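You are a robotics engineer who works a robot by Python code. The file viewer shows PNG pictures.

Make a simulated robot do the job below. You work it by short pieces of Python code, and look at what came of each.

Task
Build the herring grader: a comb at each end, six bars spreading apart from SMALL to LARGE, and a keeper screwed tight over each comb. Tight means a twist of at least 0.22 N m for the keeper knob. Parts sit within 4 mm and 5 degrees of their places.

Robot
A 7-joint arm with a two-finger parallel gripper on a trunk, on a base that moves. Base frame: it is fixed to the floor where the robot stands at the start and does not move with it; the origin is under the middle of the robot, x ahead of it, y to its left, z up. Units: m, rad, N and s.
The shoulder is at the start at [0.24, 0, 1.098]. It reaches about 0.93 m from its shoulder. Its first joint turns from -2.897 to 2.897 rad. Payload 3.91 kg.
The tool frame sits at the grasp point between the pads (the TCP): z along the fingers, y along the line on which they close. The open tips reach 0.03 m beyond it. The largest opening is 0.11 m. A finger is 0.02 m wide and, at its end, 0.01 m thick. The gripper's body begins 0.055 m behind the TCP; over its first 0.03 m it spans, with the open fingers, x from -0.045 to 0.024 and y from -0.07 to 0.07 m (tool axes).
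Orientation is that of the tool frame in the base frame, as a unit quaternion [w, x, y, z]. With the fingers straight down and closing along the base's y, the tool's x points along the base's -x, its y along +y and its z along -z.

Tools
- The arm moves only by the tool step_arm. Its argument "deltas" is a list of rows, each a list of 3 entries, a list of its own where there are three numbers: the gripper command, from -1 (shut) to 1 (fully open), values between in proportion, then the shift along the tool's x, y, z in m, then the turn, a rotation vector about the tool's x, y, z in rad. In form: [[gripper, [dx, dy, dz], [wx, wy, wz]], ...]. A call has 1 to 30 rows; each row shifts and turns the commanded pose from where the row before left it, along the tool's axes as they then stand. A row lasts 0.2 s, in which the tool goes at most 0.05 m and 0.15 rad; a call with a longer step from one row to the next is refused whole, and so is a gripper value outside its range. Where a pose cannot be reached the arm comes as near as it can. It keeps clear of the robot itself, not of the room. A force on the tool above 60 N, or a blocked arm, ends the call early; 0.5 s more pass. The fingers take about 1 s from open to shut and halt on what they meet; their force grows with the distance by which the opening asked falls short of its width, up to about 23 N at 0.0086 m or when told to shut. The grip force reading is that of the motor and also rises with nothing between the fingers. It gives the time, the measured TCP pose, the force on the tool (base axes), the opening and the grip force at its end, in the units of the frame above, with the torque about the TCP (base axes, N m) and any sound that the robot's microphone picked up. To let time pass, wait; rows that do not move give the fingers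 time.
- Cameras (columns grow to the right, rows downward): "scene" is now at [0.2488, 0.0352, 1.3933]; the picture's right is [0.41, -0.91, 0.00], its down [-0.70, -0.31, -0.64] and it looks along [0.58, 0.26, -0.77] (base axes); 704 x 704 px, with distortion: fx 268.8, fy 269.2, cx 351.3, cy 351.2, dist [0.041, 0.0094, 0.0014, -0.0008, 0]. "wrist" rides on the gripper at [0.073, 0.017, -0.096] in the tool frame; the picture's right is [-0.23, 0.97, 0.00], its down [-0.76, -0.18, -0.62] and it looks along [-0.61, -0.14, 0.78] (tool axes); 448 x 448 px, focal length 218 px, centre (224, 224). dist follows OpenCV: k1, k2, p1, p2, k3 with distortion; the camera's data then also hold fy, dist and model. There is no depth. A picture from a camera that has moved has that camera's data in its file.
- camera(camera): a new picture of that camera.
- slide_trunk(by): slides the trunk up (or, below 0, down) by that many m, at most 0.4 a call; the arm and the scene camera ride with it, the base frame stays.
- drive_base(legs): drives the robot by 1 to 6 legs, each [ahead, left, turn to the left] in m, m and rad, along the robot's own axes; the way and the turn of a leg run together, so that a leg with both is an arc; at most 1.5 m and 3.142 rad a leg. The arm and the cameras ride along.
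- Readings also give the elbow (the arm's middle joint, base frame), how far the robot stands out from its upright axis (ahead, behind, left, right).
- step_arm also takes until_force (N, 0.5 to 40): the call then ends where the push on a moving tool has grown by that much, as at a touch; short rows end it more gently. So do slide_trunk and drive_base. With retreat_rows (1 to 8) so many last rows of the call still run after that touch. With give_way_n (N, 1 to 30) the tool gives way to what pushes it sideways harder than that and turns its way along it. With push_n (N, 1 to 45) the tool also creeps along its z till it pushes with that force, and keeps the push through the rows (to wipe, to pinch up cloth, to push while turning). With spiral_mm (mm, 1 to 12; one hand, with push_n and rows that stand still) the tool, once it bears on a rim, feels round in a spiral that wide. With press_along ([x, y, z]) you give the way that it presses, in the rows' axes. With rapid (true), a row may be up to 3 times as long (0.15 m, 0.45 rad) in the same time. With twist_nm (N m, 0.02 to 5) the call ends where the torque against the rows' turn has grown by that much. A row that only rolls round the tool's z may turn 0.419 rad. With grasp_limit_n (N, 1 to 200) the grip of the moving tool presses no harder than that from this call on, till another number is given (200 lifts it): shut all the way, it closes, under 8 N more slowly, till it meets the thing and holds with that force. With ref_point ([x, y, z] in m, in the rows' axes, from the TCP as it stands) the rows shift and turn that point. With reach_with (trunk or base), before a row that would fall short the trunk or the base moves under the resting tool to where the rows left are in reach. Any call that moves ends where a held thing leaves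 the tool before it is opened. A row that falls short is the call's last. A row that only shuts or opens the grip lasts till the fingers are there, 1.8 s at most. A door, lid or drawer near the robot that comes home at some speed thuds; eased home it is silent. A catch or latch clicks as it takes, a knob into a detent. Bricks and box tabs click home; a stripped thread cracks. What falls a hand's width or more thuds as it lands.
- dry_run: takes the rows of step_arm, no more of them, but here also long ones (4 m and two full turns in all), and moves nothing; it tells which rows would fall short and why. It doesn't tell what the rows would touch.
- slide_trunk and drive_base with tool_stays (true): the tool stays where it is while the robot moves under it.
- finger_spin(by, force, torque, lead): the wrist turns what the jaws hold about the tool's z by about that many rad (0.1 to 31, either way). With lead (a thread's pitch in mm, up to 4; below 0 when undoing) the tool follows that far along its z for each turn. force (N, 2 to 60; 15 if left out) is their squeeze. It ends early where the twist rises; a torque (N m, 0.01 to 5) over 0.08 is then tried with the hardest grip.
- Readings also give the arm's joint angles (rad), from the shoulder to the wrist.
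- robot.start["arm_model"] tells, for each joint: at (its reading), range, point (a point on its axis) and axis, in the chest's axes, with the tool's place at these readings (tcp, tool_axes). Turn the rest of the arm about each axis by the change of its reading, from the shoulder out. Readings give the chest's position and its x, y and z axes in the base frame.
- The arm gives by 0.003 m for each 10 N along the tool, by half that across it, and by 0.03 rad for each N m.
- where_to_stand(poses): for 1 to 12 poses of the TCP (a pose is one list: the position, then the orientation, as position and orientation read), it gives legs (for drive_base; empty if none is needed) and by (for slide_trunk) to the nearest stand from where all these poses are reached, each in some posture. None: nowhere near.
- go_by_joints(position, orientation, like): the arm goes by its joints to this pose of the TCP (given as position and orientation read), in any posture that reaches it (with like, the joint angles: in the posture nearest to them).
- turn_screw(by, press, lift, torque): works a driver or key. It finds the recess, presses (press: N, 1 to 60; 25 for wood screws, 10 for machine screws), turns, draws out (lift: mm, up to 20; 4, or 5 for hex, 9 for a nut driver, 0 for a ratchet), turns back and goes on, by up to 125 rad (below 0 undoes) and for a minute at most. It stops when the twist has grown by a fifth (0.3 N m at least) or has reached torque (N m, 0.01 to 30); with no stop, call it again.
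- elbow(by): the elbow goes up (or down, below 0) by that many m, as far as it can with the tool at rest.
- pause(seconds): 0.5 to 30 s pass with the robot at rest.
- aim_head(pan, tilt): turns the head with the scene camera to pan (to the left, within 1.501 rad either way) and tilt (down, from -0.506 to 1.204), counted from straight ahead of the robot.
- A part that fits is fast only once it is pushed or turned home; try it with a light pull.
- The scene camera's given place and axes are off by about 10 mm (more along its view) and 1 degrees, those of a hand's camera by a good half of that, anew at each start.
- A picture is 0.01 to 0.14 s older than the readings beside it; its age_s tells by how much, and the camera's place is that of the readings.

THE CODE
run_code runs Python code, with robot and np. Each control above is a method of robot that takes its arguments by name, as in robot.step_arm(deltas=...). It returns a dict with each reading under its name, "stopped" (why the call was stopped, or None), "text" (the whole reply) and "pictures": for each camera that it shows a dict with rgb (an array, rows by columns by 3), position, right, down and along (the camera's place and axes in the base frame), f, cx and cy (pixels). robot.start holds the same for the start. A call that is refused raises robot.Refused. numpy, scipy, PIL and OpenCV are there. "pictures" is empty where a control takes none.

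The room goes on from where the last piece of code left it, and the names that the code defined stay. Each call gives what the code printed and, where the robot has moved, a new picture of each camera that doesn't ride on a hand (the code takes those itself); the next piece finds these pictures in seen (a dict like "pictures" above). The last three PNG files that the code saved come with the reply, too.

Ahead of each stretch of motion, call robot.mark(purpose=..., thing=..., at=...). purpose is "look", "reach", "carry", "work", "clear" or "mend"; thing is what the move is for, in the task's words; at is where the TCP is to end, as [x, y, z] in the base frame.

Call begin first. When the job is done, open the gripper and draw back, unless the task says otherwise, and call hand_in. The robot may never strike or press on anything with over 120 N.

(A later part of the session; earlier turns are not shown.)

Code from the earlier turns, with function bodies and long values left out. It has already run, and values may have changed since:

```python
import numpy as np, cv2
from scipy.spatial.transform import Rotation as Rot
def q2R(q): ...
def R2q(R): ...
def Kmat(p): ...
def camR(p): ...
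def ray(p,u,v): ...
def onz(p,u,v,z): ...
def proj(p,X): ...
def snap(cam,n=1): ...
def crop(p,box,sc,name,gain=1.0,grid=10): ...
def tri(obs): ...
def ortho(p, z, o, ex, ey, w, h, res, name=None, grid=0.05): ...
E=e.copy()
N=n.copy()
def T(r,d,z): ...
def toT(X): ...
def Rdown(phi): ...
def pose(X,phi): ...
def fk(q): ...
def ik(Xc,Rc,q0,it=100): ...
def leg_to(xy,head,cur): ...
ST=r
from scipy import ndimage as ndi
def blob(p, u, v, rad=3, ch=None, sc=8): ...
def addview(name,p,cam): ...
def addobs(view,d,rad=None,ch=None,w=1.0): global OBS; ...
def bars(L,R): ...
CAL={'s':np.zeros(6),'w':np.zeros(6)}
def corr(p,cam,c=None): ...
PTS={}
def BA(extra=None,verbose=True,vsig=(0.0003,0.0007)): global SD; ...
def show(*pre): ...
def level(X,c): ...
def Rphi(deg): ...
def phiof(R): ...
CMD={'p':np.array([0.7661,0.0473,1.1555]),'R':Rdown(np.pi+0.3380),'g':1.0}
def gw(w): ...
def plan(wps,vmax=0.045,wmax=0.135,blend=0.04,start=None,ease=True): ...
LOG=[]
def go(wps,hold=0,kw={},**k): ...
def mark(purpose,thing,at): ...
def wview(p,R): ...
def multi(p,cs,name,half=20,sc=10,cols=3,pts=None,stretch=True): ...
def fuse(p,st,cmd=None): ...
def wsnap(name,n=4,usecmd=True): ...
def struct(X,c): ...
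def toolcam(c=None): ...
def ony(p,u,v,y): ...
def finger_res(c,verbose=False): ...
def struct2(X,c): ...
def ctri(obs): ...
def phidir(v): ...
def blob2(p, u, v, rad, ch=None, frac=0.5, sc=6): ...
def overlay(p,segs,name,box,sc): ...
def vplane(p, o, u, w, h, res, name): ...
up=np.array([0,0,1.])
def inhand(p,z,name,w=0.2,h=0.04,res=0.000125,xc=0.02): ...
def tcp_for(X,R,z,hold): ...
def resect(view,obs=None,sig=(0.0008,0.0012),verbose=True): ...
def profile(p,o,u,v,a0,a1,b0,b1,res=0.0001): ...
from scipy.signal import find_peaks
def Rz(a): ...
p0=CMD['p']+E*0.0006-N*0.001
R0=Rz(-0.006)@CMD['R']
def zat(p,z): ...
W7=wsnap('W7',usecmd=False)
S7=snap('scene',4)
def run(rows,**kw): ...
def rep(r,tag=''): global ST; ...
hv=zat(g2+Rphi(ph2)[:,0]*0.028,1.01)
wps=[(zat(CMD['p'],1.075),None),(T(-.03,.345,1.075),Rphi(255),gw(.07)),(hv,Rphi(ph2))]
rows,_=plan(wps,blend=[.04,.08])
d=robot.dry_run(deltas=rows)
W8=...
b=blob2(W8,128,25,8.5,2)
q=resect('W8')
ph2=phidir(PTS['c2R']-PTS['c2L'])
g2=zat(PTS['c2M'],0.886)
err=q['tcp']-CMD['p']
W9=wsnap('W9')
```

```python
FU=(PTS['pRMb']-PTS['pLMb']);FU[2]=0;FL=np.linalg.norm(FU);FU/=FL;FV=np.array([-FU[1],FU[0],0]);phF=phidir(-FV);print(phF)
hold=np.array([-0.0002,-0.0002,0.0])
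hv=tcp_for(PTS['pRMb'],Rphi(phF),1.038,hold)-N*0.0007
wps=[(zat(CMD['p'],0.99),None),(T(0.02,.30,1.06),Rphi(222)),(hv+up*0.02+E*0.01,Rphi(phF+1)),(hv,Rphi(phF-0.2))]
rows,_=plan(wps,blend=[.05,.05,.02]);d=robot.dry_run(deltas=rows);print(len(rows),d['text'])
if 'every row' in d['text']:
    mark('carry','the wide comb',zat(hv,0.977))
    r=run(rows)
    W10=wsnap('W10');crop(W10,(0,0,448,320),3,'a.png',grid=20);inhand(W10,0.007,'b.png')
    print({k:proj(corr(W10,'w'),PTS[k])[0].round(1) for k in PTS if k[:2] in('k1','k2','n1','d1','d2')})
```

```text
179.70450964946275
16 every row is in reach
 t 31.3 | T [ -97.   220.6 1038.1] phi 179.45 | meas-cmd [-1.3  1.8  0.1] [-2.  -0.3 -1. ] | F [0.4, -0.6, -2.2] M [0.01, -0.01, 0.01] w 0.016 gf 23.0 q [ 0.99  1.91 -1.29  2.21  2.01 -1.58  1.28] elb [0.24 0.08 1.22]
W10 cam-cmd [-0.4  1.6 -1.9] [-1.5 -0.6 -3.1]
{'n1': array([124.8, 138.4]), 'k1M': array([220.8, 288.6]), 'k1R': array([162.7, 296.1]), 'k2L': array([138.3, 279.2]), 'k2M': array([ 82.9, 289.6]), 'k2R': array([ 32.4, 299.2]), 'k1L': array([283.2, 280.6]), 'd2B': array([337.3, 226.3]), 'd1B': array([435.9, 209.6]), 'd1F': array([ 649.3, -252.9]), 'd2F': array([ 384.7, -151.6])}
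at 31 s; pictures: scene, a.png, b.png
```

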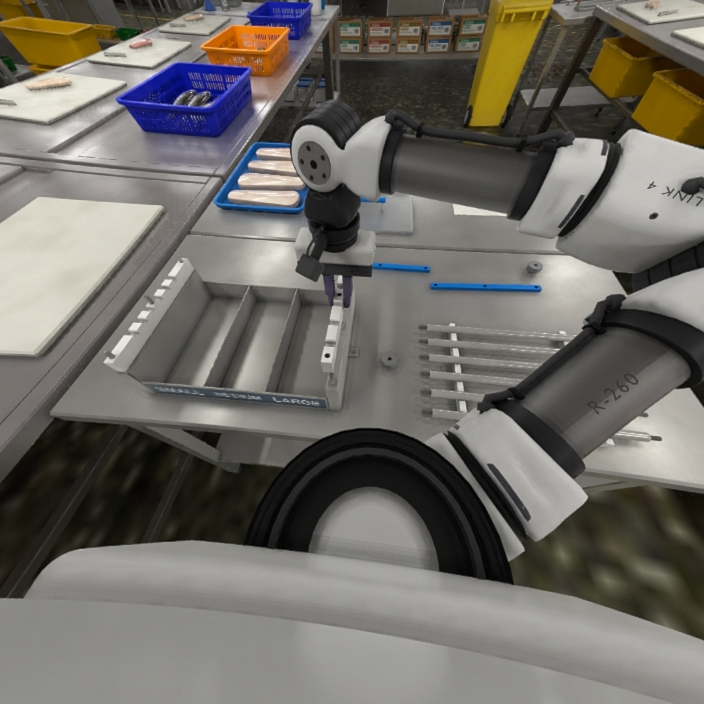

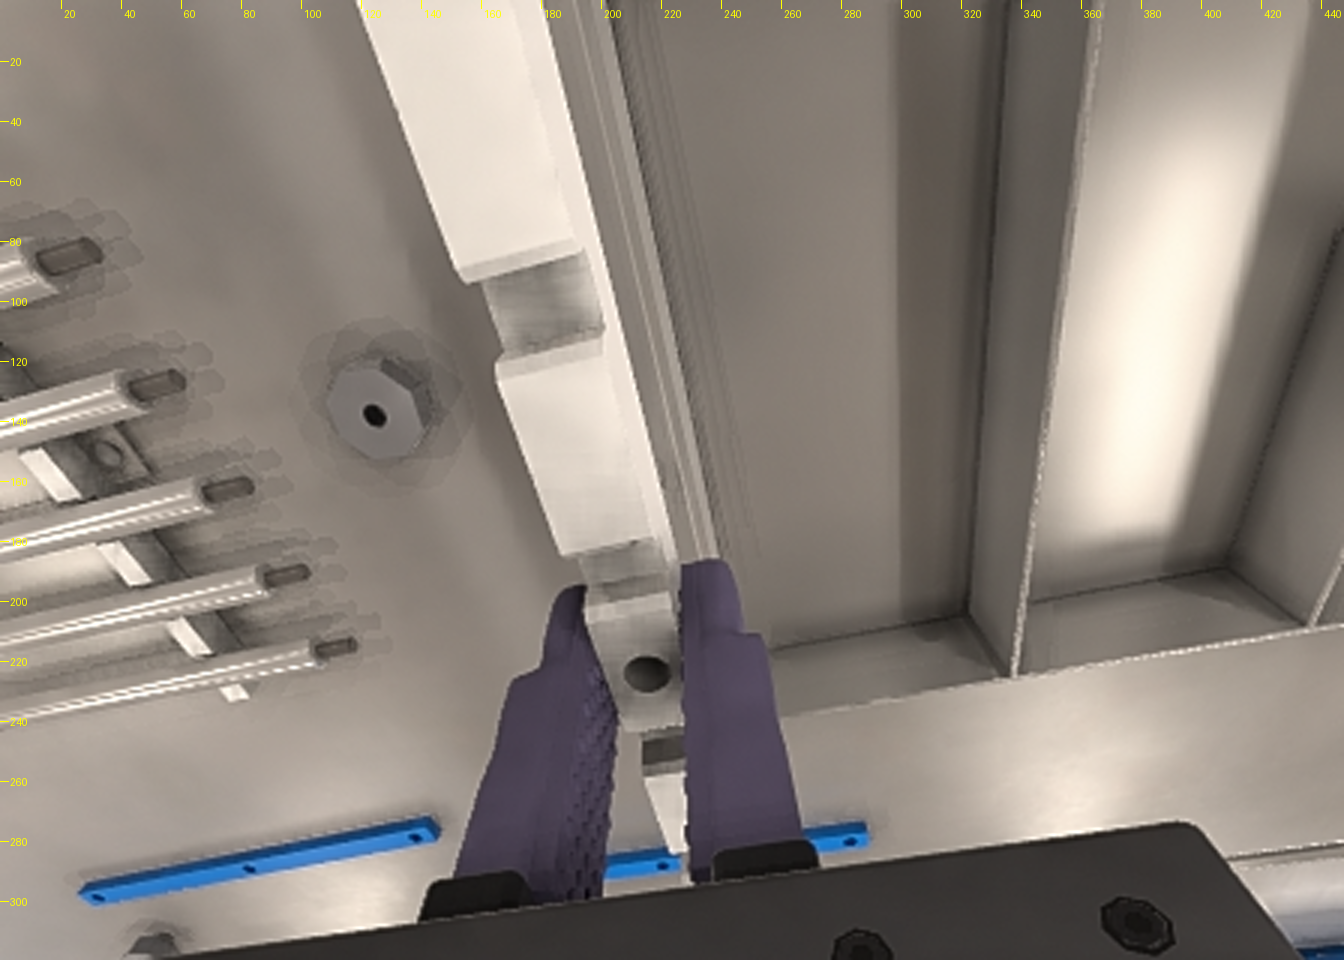

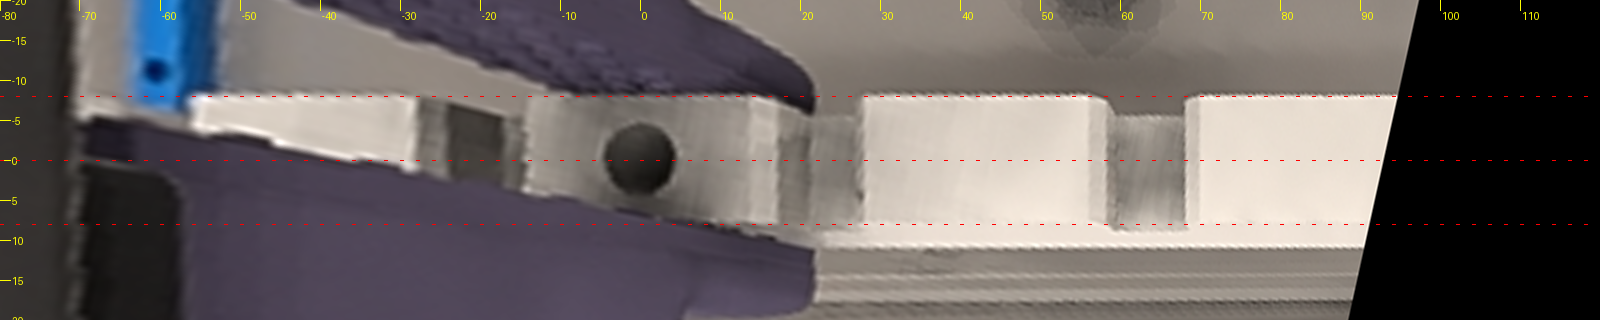

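```python
addobs('W10',{'n1':(124.3,138)},4.5)
addobs('W10',{'k1M':(220.5,288),'k1L':(282.7,280),'k2L':(138,278.5),'k2M':(82.5,289),'k2R':(32,298.5)},2.5,2)
addobs('W10',{'d2B':(337.3,225.6),'d1B':(435.7,208.8)},w=.5)
BA(struct2,vsig=(0.0008,0.0012));show('pR','pLM')
FU=(PTS['pRMb']-PTS['pLMb']);FU[2]=0;FL=np.linalg.norm(FU);FU/=FL;FV=np.array([-FU[1],FU[0],0]);phF=phidir(-FV)
q=resect('W10');print('tcp',toT(q['tcp'])*1000,phiof(q['Rt']),'want',toT(tcp_for(PTS['pRMb'],q['Rt'],1.04,hold))*1000,phF, 'tilt',q['Rt'][:,2])
for a0,a1 in((-.095,-.06),(-.06,-.035),(-.012,.025)):
    b,pr=profile(q,PTS['pRMb'],FV,-FU,a0,a1,-.003,.018);gr=np.gradient(ndi.gaussian_filter1d(pr,2))
    pk,_=find_peaks(np.abs(gr),height=0.8);print(a0,a1,[(round(float(b[i]*1000),1),round(float(gr[i]),1)) for i in pk])
multi(W10,[(337,225),(430,208)],'a.png',half=16,sc=12,cols=2,pts=[(337.3,225.6),(435.7,208.8)])
```

```text
S0 38 rms 0.3 [('c2M', array([-0.1,  1.1])), ('k1M', array([ 0.2, -1.1]))]
S1 41 rms 0.29 [('pLMt', array([-0.8, -0.8])), ('pRFb', array([-0.,  1.])), ('pRMb', array([0.1, 0.9]))]
W1 20 rms 0.19 []
W10 8 rms 0.11 []
W2 20 rms 0.45 [('b2L', array([ 0.6, -0.8])), ('b3L', array([ 1. , -1.2])), ('d1B', array([0.9, 0.3]))]
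W3 11 rms 0.42 [('pLFb', array([-0.5, -1.2]))]
W4 5 rms 0.36 [('pLBb', array([ 0.6, -0.9]))]
W6 5 rms 0.18 []
W8 8 rms 0.04 []
scene [ -0.7   2.1   9.9  14.3 -12.7   3.5] [1.2 1.5 1.6 1.7 1.5 1.4]
wrist [ 3.5 -5.7  2.1 -0.5 11.3 -3.8] [0.2 1.  1.2 1.3 1.2 1.1]
pLMb [-475.   221.6  940.1] [0.6 0.8 1.6]
pLMt [-475.   221.6  990.2] [0.7 0.8 1.7]
pRBb [-94.7 347.7 940.1] [0.5 0.7 1.7]
pRBt [-94.7 347.7 983.8] [0.6 0.7 1.6]
pRFb [-96.1  91.6 940.2] [0.6 0.6 1.7]
pRFt [-96.1  91.6 983.8] [0.6 0.6 1.6]
pRMb [-95.4 219.6 940.1] [0.5 0.6 1.7]
pRMt [-95.4 219.6 990.2] [0.5 0.6 1.7]
W10 resect [ 0.2  0.4 -0.  -0.3  0.1  0.2] {'n1': [0.0, -0.1], 'k1M': [0.2, -0.0], 'k1L': [-0.1, 0.0], 'k2L': [0.0, 0.0], 'k2M': [-0.0, -0.0], 'k2R': [-0.0, 0.1], 'd2B': [-0.2, 0.2], 'd1B': [-0.0, 0.3]}
tcp [ -96.4546407   220.32609685 1037.63854256] 179.38136107571427 want [ -95.59399028  219.41080402 1040.        ] 179.70370948494175 tilt [ 7.86885569e-04 -1.51868246e-03 -9.99998537e-01]
-0.095 -0.06 [(1.8, 1.7), (2.9, -13.7), (4.0, 1.5), (9.0, 2.6), (10.0, -2.4), (12.7, 2.4), (15.6, -9.1), (16.5, 2.9), (17.6, 1.0)]
-0.06 -0.035 [(-1.2, 3.3), (1.6, 1.7), (2.7, -12.7), (3.9, 1.4), (8.9, 3.3), (9.9, -2.9), (12.7, 2.8), (15.6, -7.3), (16.6, 1.5)]
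-0.012 0.025 [(1.0, 1.2), (2.4, -8.9), (3.9, 0.8), (8.8, 3.9), (10.0, -2.8), (12.7, 2.4), (15.4, -5.9), (16.6, 2.0)]
at 31 s; pictures: a.png
```

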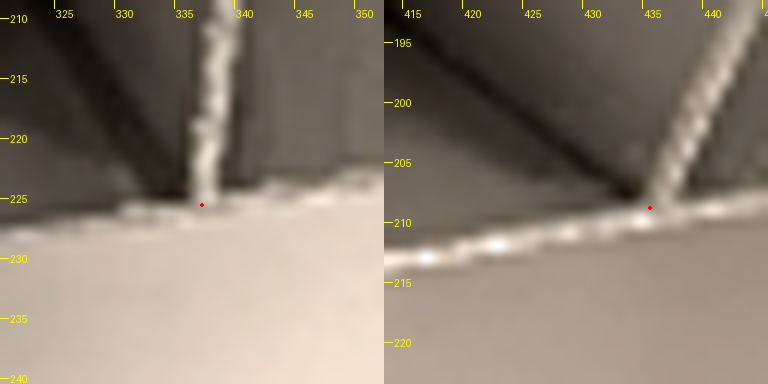

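```python
p0=CMD['p']+E*0.0007-N*0.0009;R0=Rz(0.005)@CMD['R']
rows,_=plan([(zat(p0,1.032),R0),(zat(p0,0.973),None)],vmax=0.005,blend=0.001,ease=False)
r=run(rows,until_force=7)
W11=wsnap('W11',usecmd=False);crop(W11,(0,0,448,320),2,'a.png',grid=20)
S=snap('scene',4);crop(S,(270,240,430,420),6,'c.png')
```

```text
t 32.7 | T [ -95.8  217.8 1028.3] phi 180.03 | meas-cmd [-0.8 -0.  -0. ] [-2.  -0.3  4.2] | F [0.3, -0.6, 0.6] M [-0.02, -0.01, 0.03] w 0.016 gf 22.9 q [ 0.99  1.9  -1.3   2.22  1.99 -1.58  1.27] elb [0.24 0.08 1.21]
    ["stopped in row 4: the force on the tool changed by as much as was asked; the commanded pose now lies on the row's line, as far along as the tool got"]
W11 cam-cmd [ 0.1  0.2 -0.4] [-1.1 -1.1  3.4]
at 33 s; pictures: scene, a.png, c.png
```

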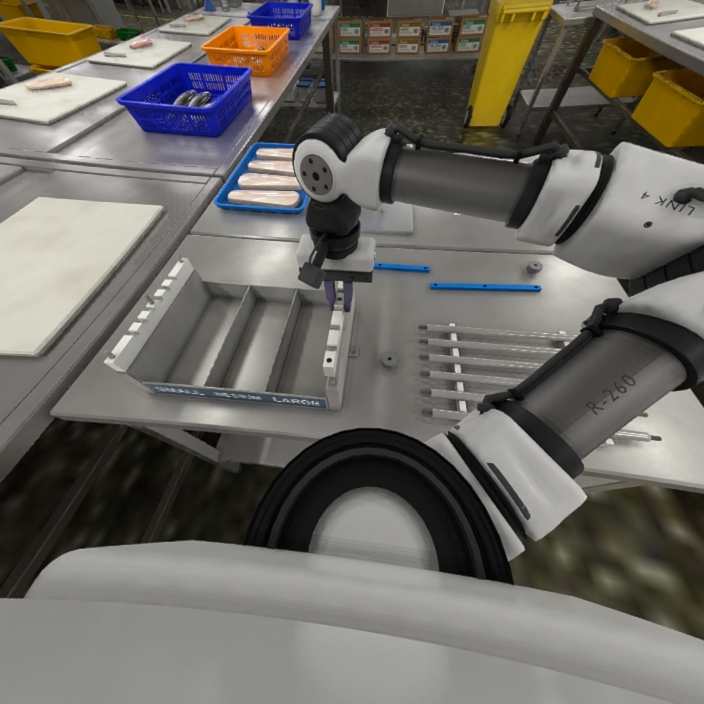

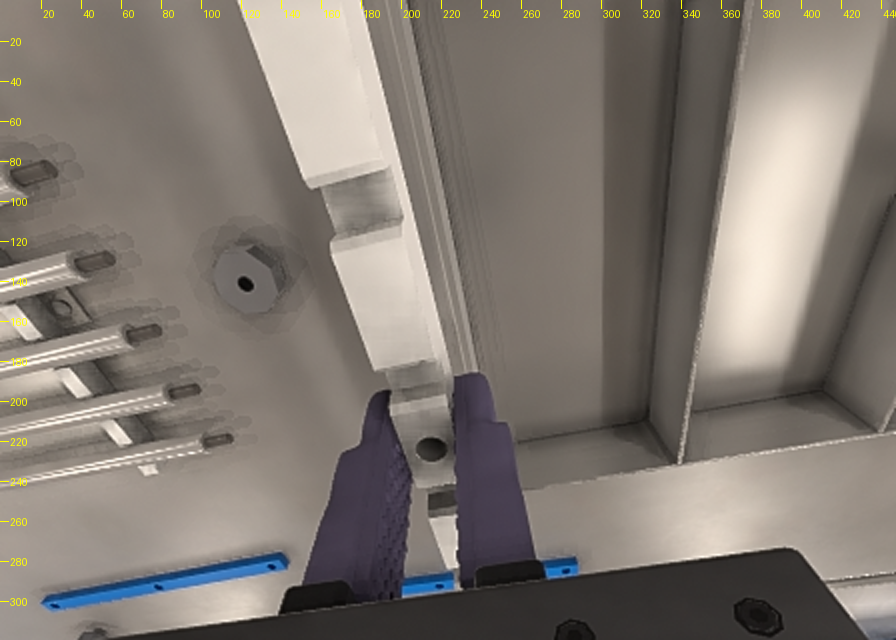

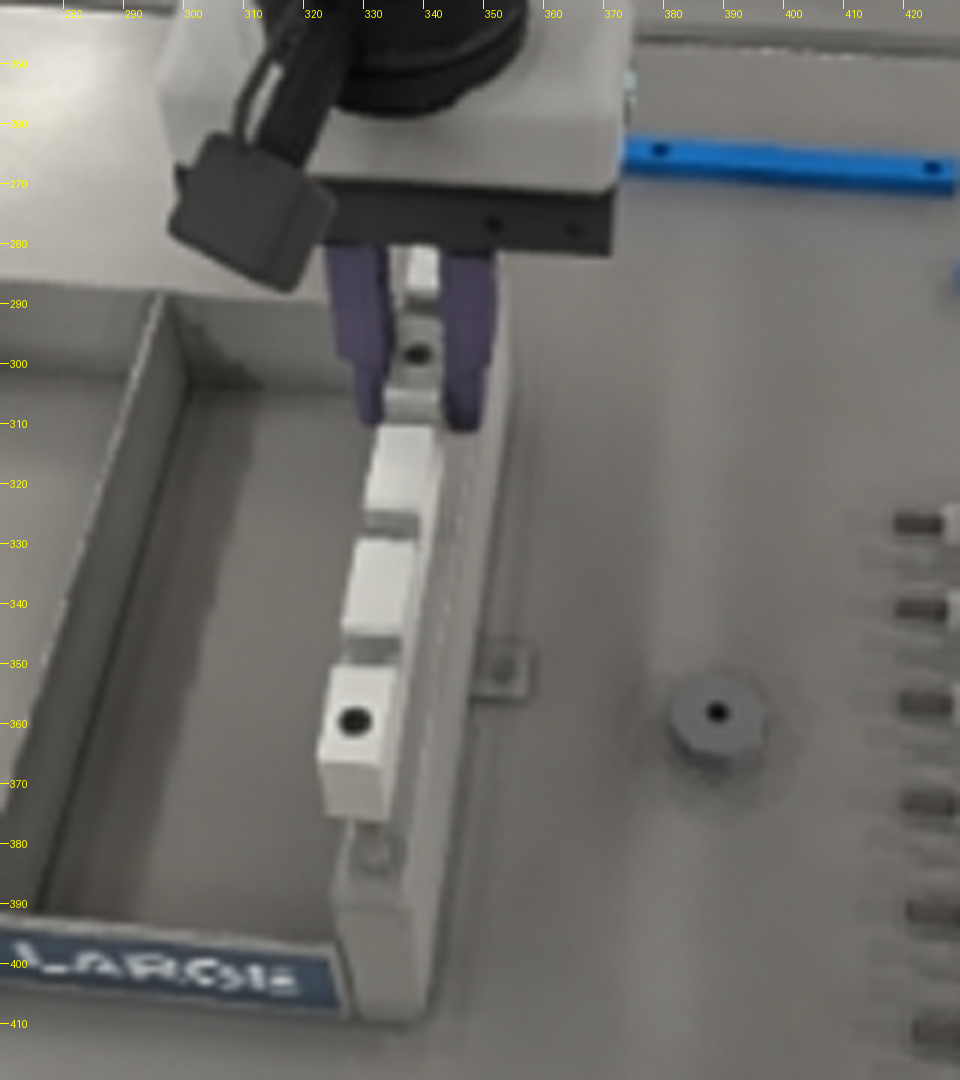

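```python
q=corr(W11,'w');pr={k:proj(q,PTS[k])[0].round(1) for k in PTS if k[:2] in('k1','k2','n1','d1','d2')};print(pr)
addobs('W11',{'n1':tuple(pr['n1'])},4.5)
addobs('W11',{k:tuple(pr[k]) for k in('k1M','k1L','k2L','k2M','k2R')},2.5,2)
multi(W11,[pr['d2B'],pr['d1B'],pr['n1']],'a.png',half=16,sc=12,pts=[pr['d2B'],pr['d1B'],pr['n1']])
q7=corr(W7,'w');pr7={k:proj(q7,PTS[k])[0].round(1) for k in('d1B','d2B','pLMt','pLMb')};print(pr7)
multi(W7,[pr7['d1B'],pr7['d2B'],(214,232),(241,143)],'b.png',half=24,sc=10,cols=4,pts=list(pr7.values()))
multi(W8,[(351,253)],'c.png',half=16,sc=12,cols=1)
```

```text
{'n1': array([123.1, 141.6]), 'k1M': array([219.7, 292.9]), 'k1R': array([160.6, 300. ]), 'k2L': array([136., 283.]), 'k2M': array([ 79.3, 293. ]), 'k2R': array([ 27.6, 302.3]), 'k1L': array([283. , 285.4]), 'd2B': array([339.5, 232.6]), 'd1B': array([439.7, 216.8]), 'd1F': array([ 677. , -256.6]), 'd2F': array([ 398.4, -154.9])}
{'d1B': array([143.5, 289.7]), 'd2B': array([ 61.8, 301.7]), 'pLMt': array([212. , 244.9]), 'pLMb': array([214.8, 193. ])}
at 33 s; pictures: a.png, b.png, c.png
```

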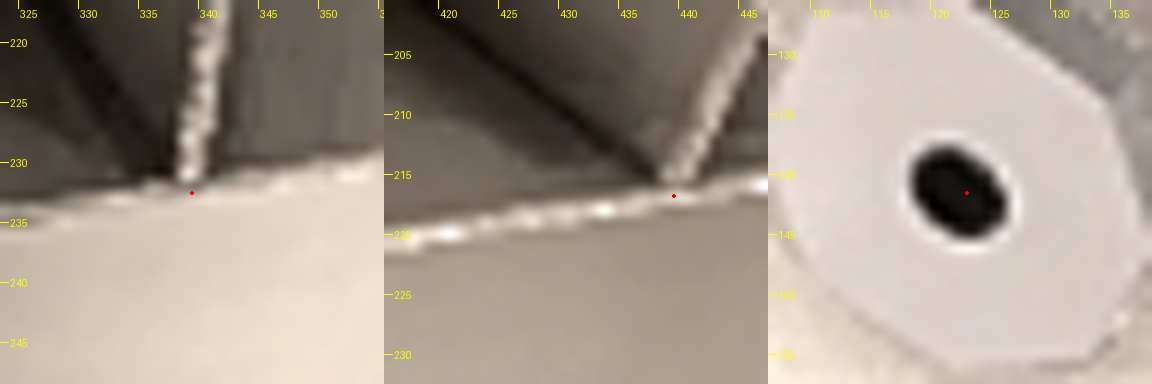

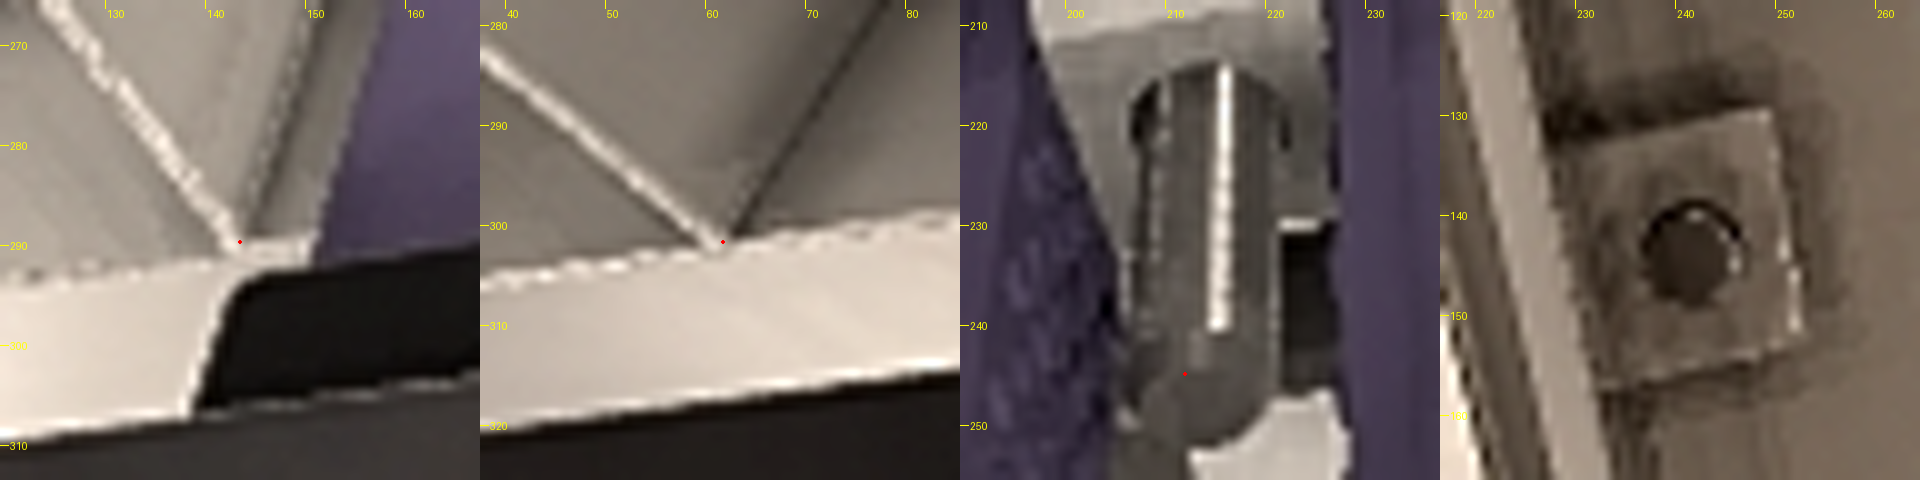

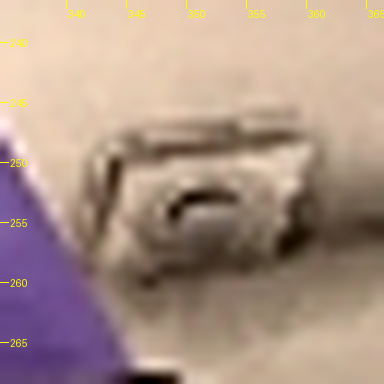

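```python
addobs('W11',{'d2B':(339.2,232.2),'d1B':(439.2,216.9)},w=.6)
addobs('W10',{'d2B':(337.3,226.0),'d1B':(435.4,209.6)},w=.6)
addobs('W7',{'d1B':(143.2,290.8),'d2B':(61.6,302.0)},w=.6);addobs('W7',{'pLMt':(212.8,246)},w=.5)
addobs('W7',{'tL':(241.5,143.8)},w=.7);addobs('W6',{'tL':(237.9,126)},w=.7)
addobs('W2',{'tR':(237.0,153.2)},w=.6);addobs('S1',{'tR':(353,352)},w=.6);addobs('S0',{'tR':(297.6,313.4)},w=.4);addobs('W8',{'tR':(351.7,255.5)},w=.3)
def struct3(X,c):
    r=struct2(X,c);s_=.0002
    u=X['pRMb']-X['pLMb'];u/=np.linalg.norm(u);v=np.array([-u[1],u[0],0]);m=(X['pRMb']+X['pLMb'])/2
    r+=[(X['tL']-m)@v/s_,(X['tR']-m)@v/s_,(X['tL']+X['tR']-2*m)@u/s_,(X['tL'][2]-X['tR'][2])/s_]
    r+=[(X['d1B']+X['d2B']-2*m)@u/s_,(X['d1B']+X['d1F']-2*m)@v/(2*s_),(X['d2B']+X['d2F']-2*m)@v/(2*s_),(X['d1B']-X['d2B'])@v/s_]
    return r
BA(struct3,vsig=(0.0008,0.0012));show('pR','pLM','t','d')
FU=(PTS['pRMb']-PTS['pLMb']);FU[2]=0;FL=np.linalg.norm(FU);FU/=FL;FV=np.array([-FU[1],FU[0],0]);phF=phidir(-FV)
q=resect('W11');print('tcp',toT(q['tcp'])*1000,phiof(q['Rt']),'want',toT(tcp_for(PTS['pRMb'],q['Rt'],1.04,hold))*1000,phF, 'tilt',q['Rt'][:,2])
print('stud in tool',q['Rt'].T@(PTS['pRMt']-q['tcp'])*1000)
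q7=resect('W7');print('left stud in tool',q7['Rt'].T@(PTS['pLMt']-q7['tcp'])*1000,q7['Rt'].T@(PTS['pLMb']-q7['tcp'])*1000)
inhand(W11,0.007,'a.png',w=.12,res=.00008,xc=.025);inhand(W7,0.0085,'b.png',w=.12,res=.00008,xc=.025)
```

```text
S0 39 rms 0.31 [('c2M', array([-0.1,  1.1])), ('k1M', array([ 0.2, -1.1])), ('pLFb', array([-0.9,  0. ])), ('pLMb', array([-0.9,  0.2]))]
S1 42 rms 0.34 [('pLMt', array([-1.1, -0.6])), ('pRFb', array([-0.2,  1.2])), ('pRMb', array([0. , 1.1]))]
W1 20 rms 0.19 []
W10 8 rms 0.08 []
W11 8 rms 0.14 []
W2 21 rms 0.47 [('pRFb', array([-0.5, -1.2])), ('b3L', array([ 0.9, -1.2])), ('d1F', array([-0.5,  0.9]))]
W3 11 rms 0.4 [('pLFb', array([-0.2, -1.2]))]
W4 5 rms 0.61 [('pLBb', array([ 1.3, -1.1]))]
W6 6 rms 0.18 []
W7 4 rms 0.22 []
W8 9 rms 0.19 []
scene [ -0.6   1.8   9.9  14.3 -12.8   3.7] [1.2 1.5 1.6 1.7 1.4 1.3]
wrist [ 3.5 -5.8  2.1 -1.  11.6 -3.6] [0.2 0.9 1.2 1.3 1.  1. ]
d1B [-344.   359.3  903.2] [0.5 0.5 1.6]
d1F [-345.5   80.6  903.9] [0.6 0.5 1.7]
d2B [-225.   358.7  903.1] [0.4 0.4 1.6]
d2F [-226.6   80.3  903.9] [0.6 0.5 1.7]
pLMb [-475.1  221.3  940.2] [0.5 0.5 1.6]
pLMt [-475.2  221.4  990.3] [0.5 0.5 1.6]
pRBb [-94.7 347.2 940.2] [0.5 0.5 1.6]
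pRBt [-94.6 347.2 983.9] [0.5 0.5 1.6]
pRFb [-96.2  91.3 940.2] [0.5 0.5 1.6]
pRFt [-96.2  91.4 983.9] [0.5 0.5 1.6]
pRMb [-95.4 219.2 940.2] [0.5 0.5 1.6]
pRMt [-95.4 219.2 990.3] [0.5 0.5 1.6]
tL [-499.   221.5  855.2] [0.5 0.6 1.8]
tR [-71.5 219.1 855.1] [0.5 0.5 1.8]
W11 resect [ 0.3  0.1  0.3 -0.1  0.5  1. ] {'n1': [-0.0, -0.1], 'k1M': [0.1, 0.1], 'k1L': [0.1, 0.1], 'k2L': [0.1, 0.0], 'k2M': [0.0, -0.1], 'k2R': [-0.0, -0.1], 'd2B': [-0.1, 0.4], 'd1B': [-0.2, 0.0]}
tcp [ -95.60226249  218.33010543 1027.93488971] 179.98414710381869 want [ -95.63460332  219.00067972 1040.        ] 179.68575253872777 tilt [ 7.42133604e-04 -4.99912945e-04 -9.99999600e-01]
stud in tool [-0.8956398  -0.14204523 37.62818536]
W7 resect [-0.2 -0.6 -0.   0.4  0.5 -0.7] {'d1B': [0.2, -0.2], 'd2B': [0.2, 0.4], 'pLMt': [-0.2, 0.0], 'tL': [-0.0, -0.2]}
left stud in tool [  2.75412154  -0.285206   -13.40825774] [ 2.88718634 -0.27417064 36.69127376]
at 33 s; pictures: a.png, b.png
```

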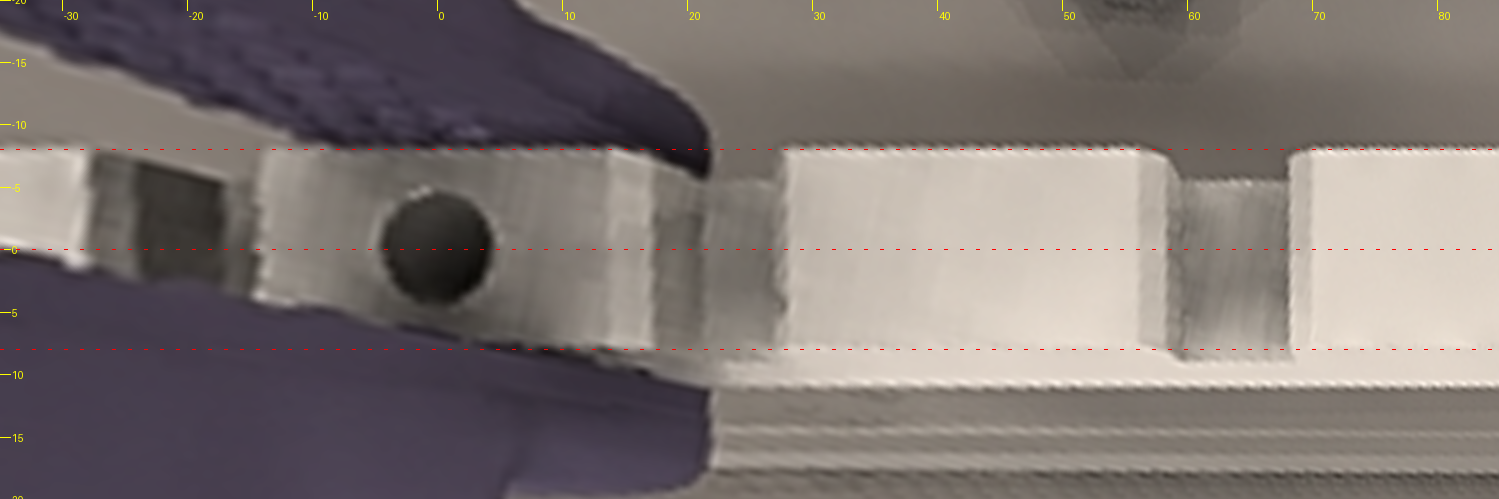

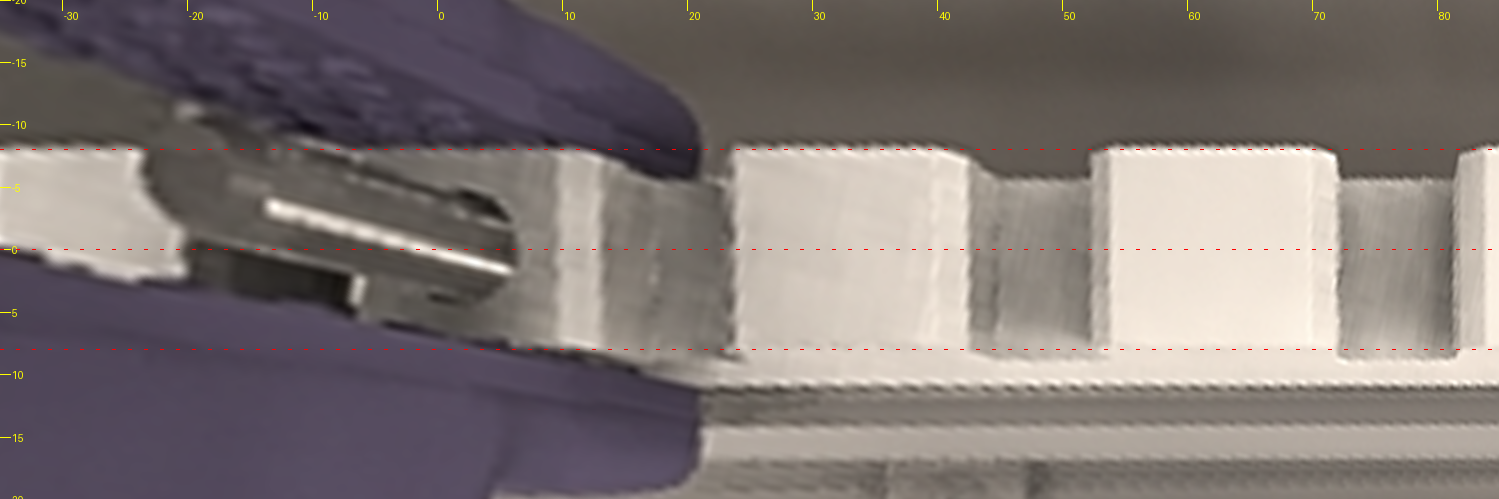

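```python
p0=CMD['p']+N*0.0008;R0=Rz(-0.004)@CMD['R']
rows,_=plan([(zat(p0,1.0285),R0)],vmax=0.005,ease=False)
r2,_=plan([(zat(p0,0.973),None)],vmax=0.005,ease=False,start={'p':zat(p0,1.0285),'R':R0,'g':-1})
r=run(rows+r2,until_force=9)
W12=wsnap('W12',usecmd=False);crop(W12,(0,0,448,320),2,'a.png',grid=20)
S=snap('scene',4);crop(S,(270,240,430,420),6,'c.png')
```

```text
t 35.6 | T [-95.  219.  976.1] phi 179.69 | meas-cmd [-0.1  0.3  3.1] [0.  0.  2.3] | F [1.1, 0.0, 4.8] M [0.03, 0.06, 0.09] w 0.016 gf 22.7 q [ 0.98  1.84 -1.43  2.27  1.87 -1.5   1.3 ] elb [0.24 0.09 1.2 ]
W12 cam-cmd [0.2 1.  1.4] [ 0.7 -2.2 -1.3]
at 36 s; pictures: scene, a.png, c.png
```

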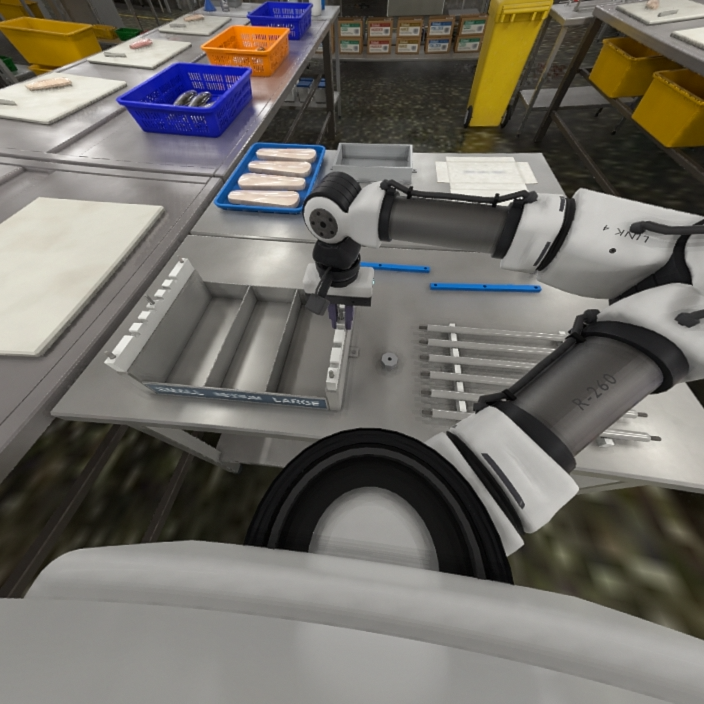

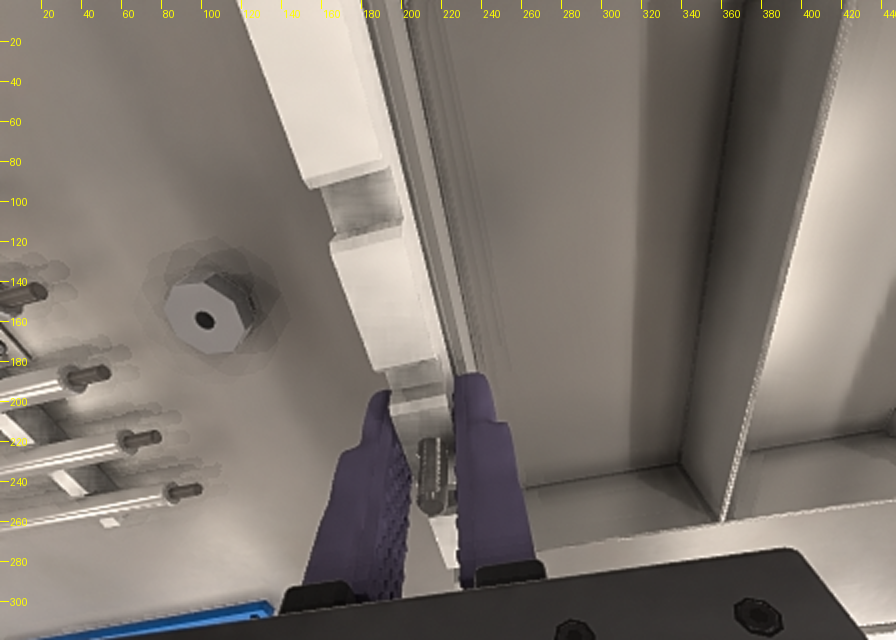

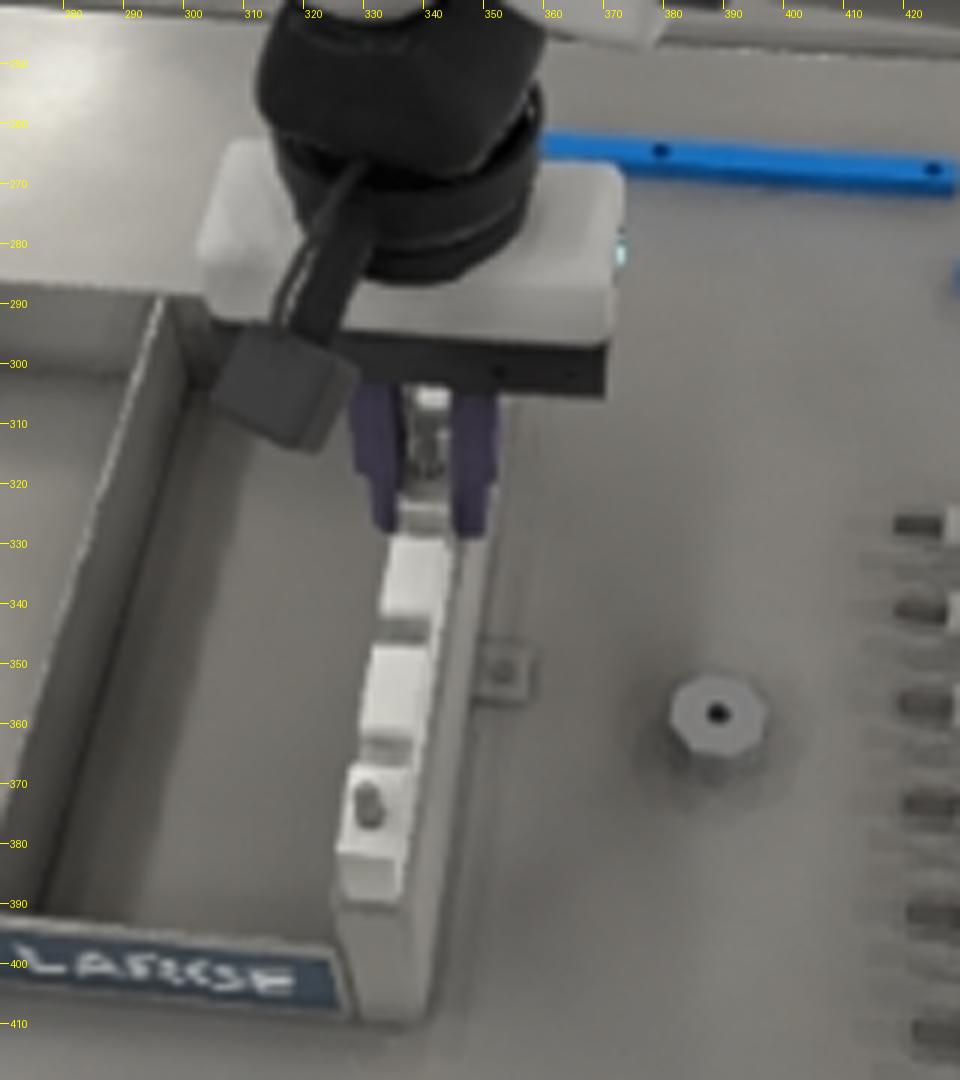

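```python
addobs('W12',{'n1':(102.3,160)},5.5)
multi(W12,[(215,236),(360,258),(45,187),(70,219),(92,245),(16,146)],'a.png',half=24,sc=10)
multi(W8,[(317,180),(354,174),(392,168),(430,162),(320,120),(360,110)],'b.png',half=24,sc=10)
multi(W10,[(20,86),(48,128),(72,163),(92,192),(108,216),(30,150)],'c.png',half=24,sc=10)
```

```text
at 36 s; pictures: a.png, b.png, c.png
```

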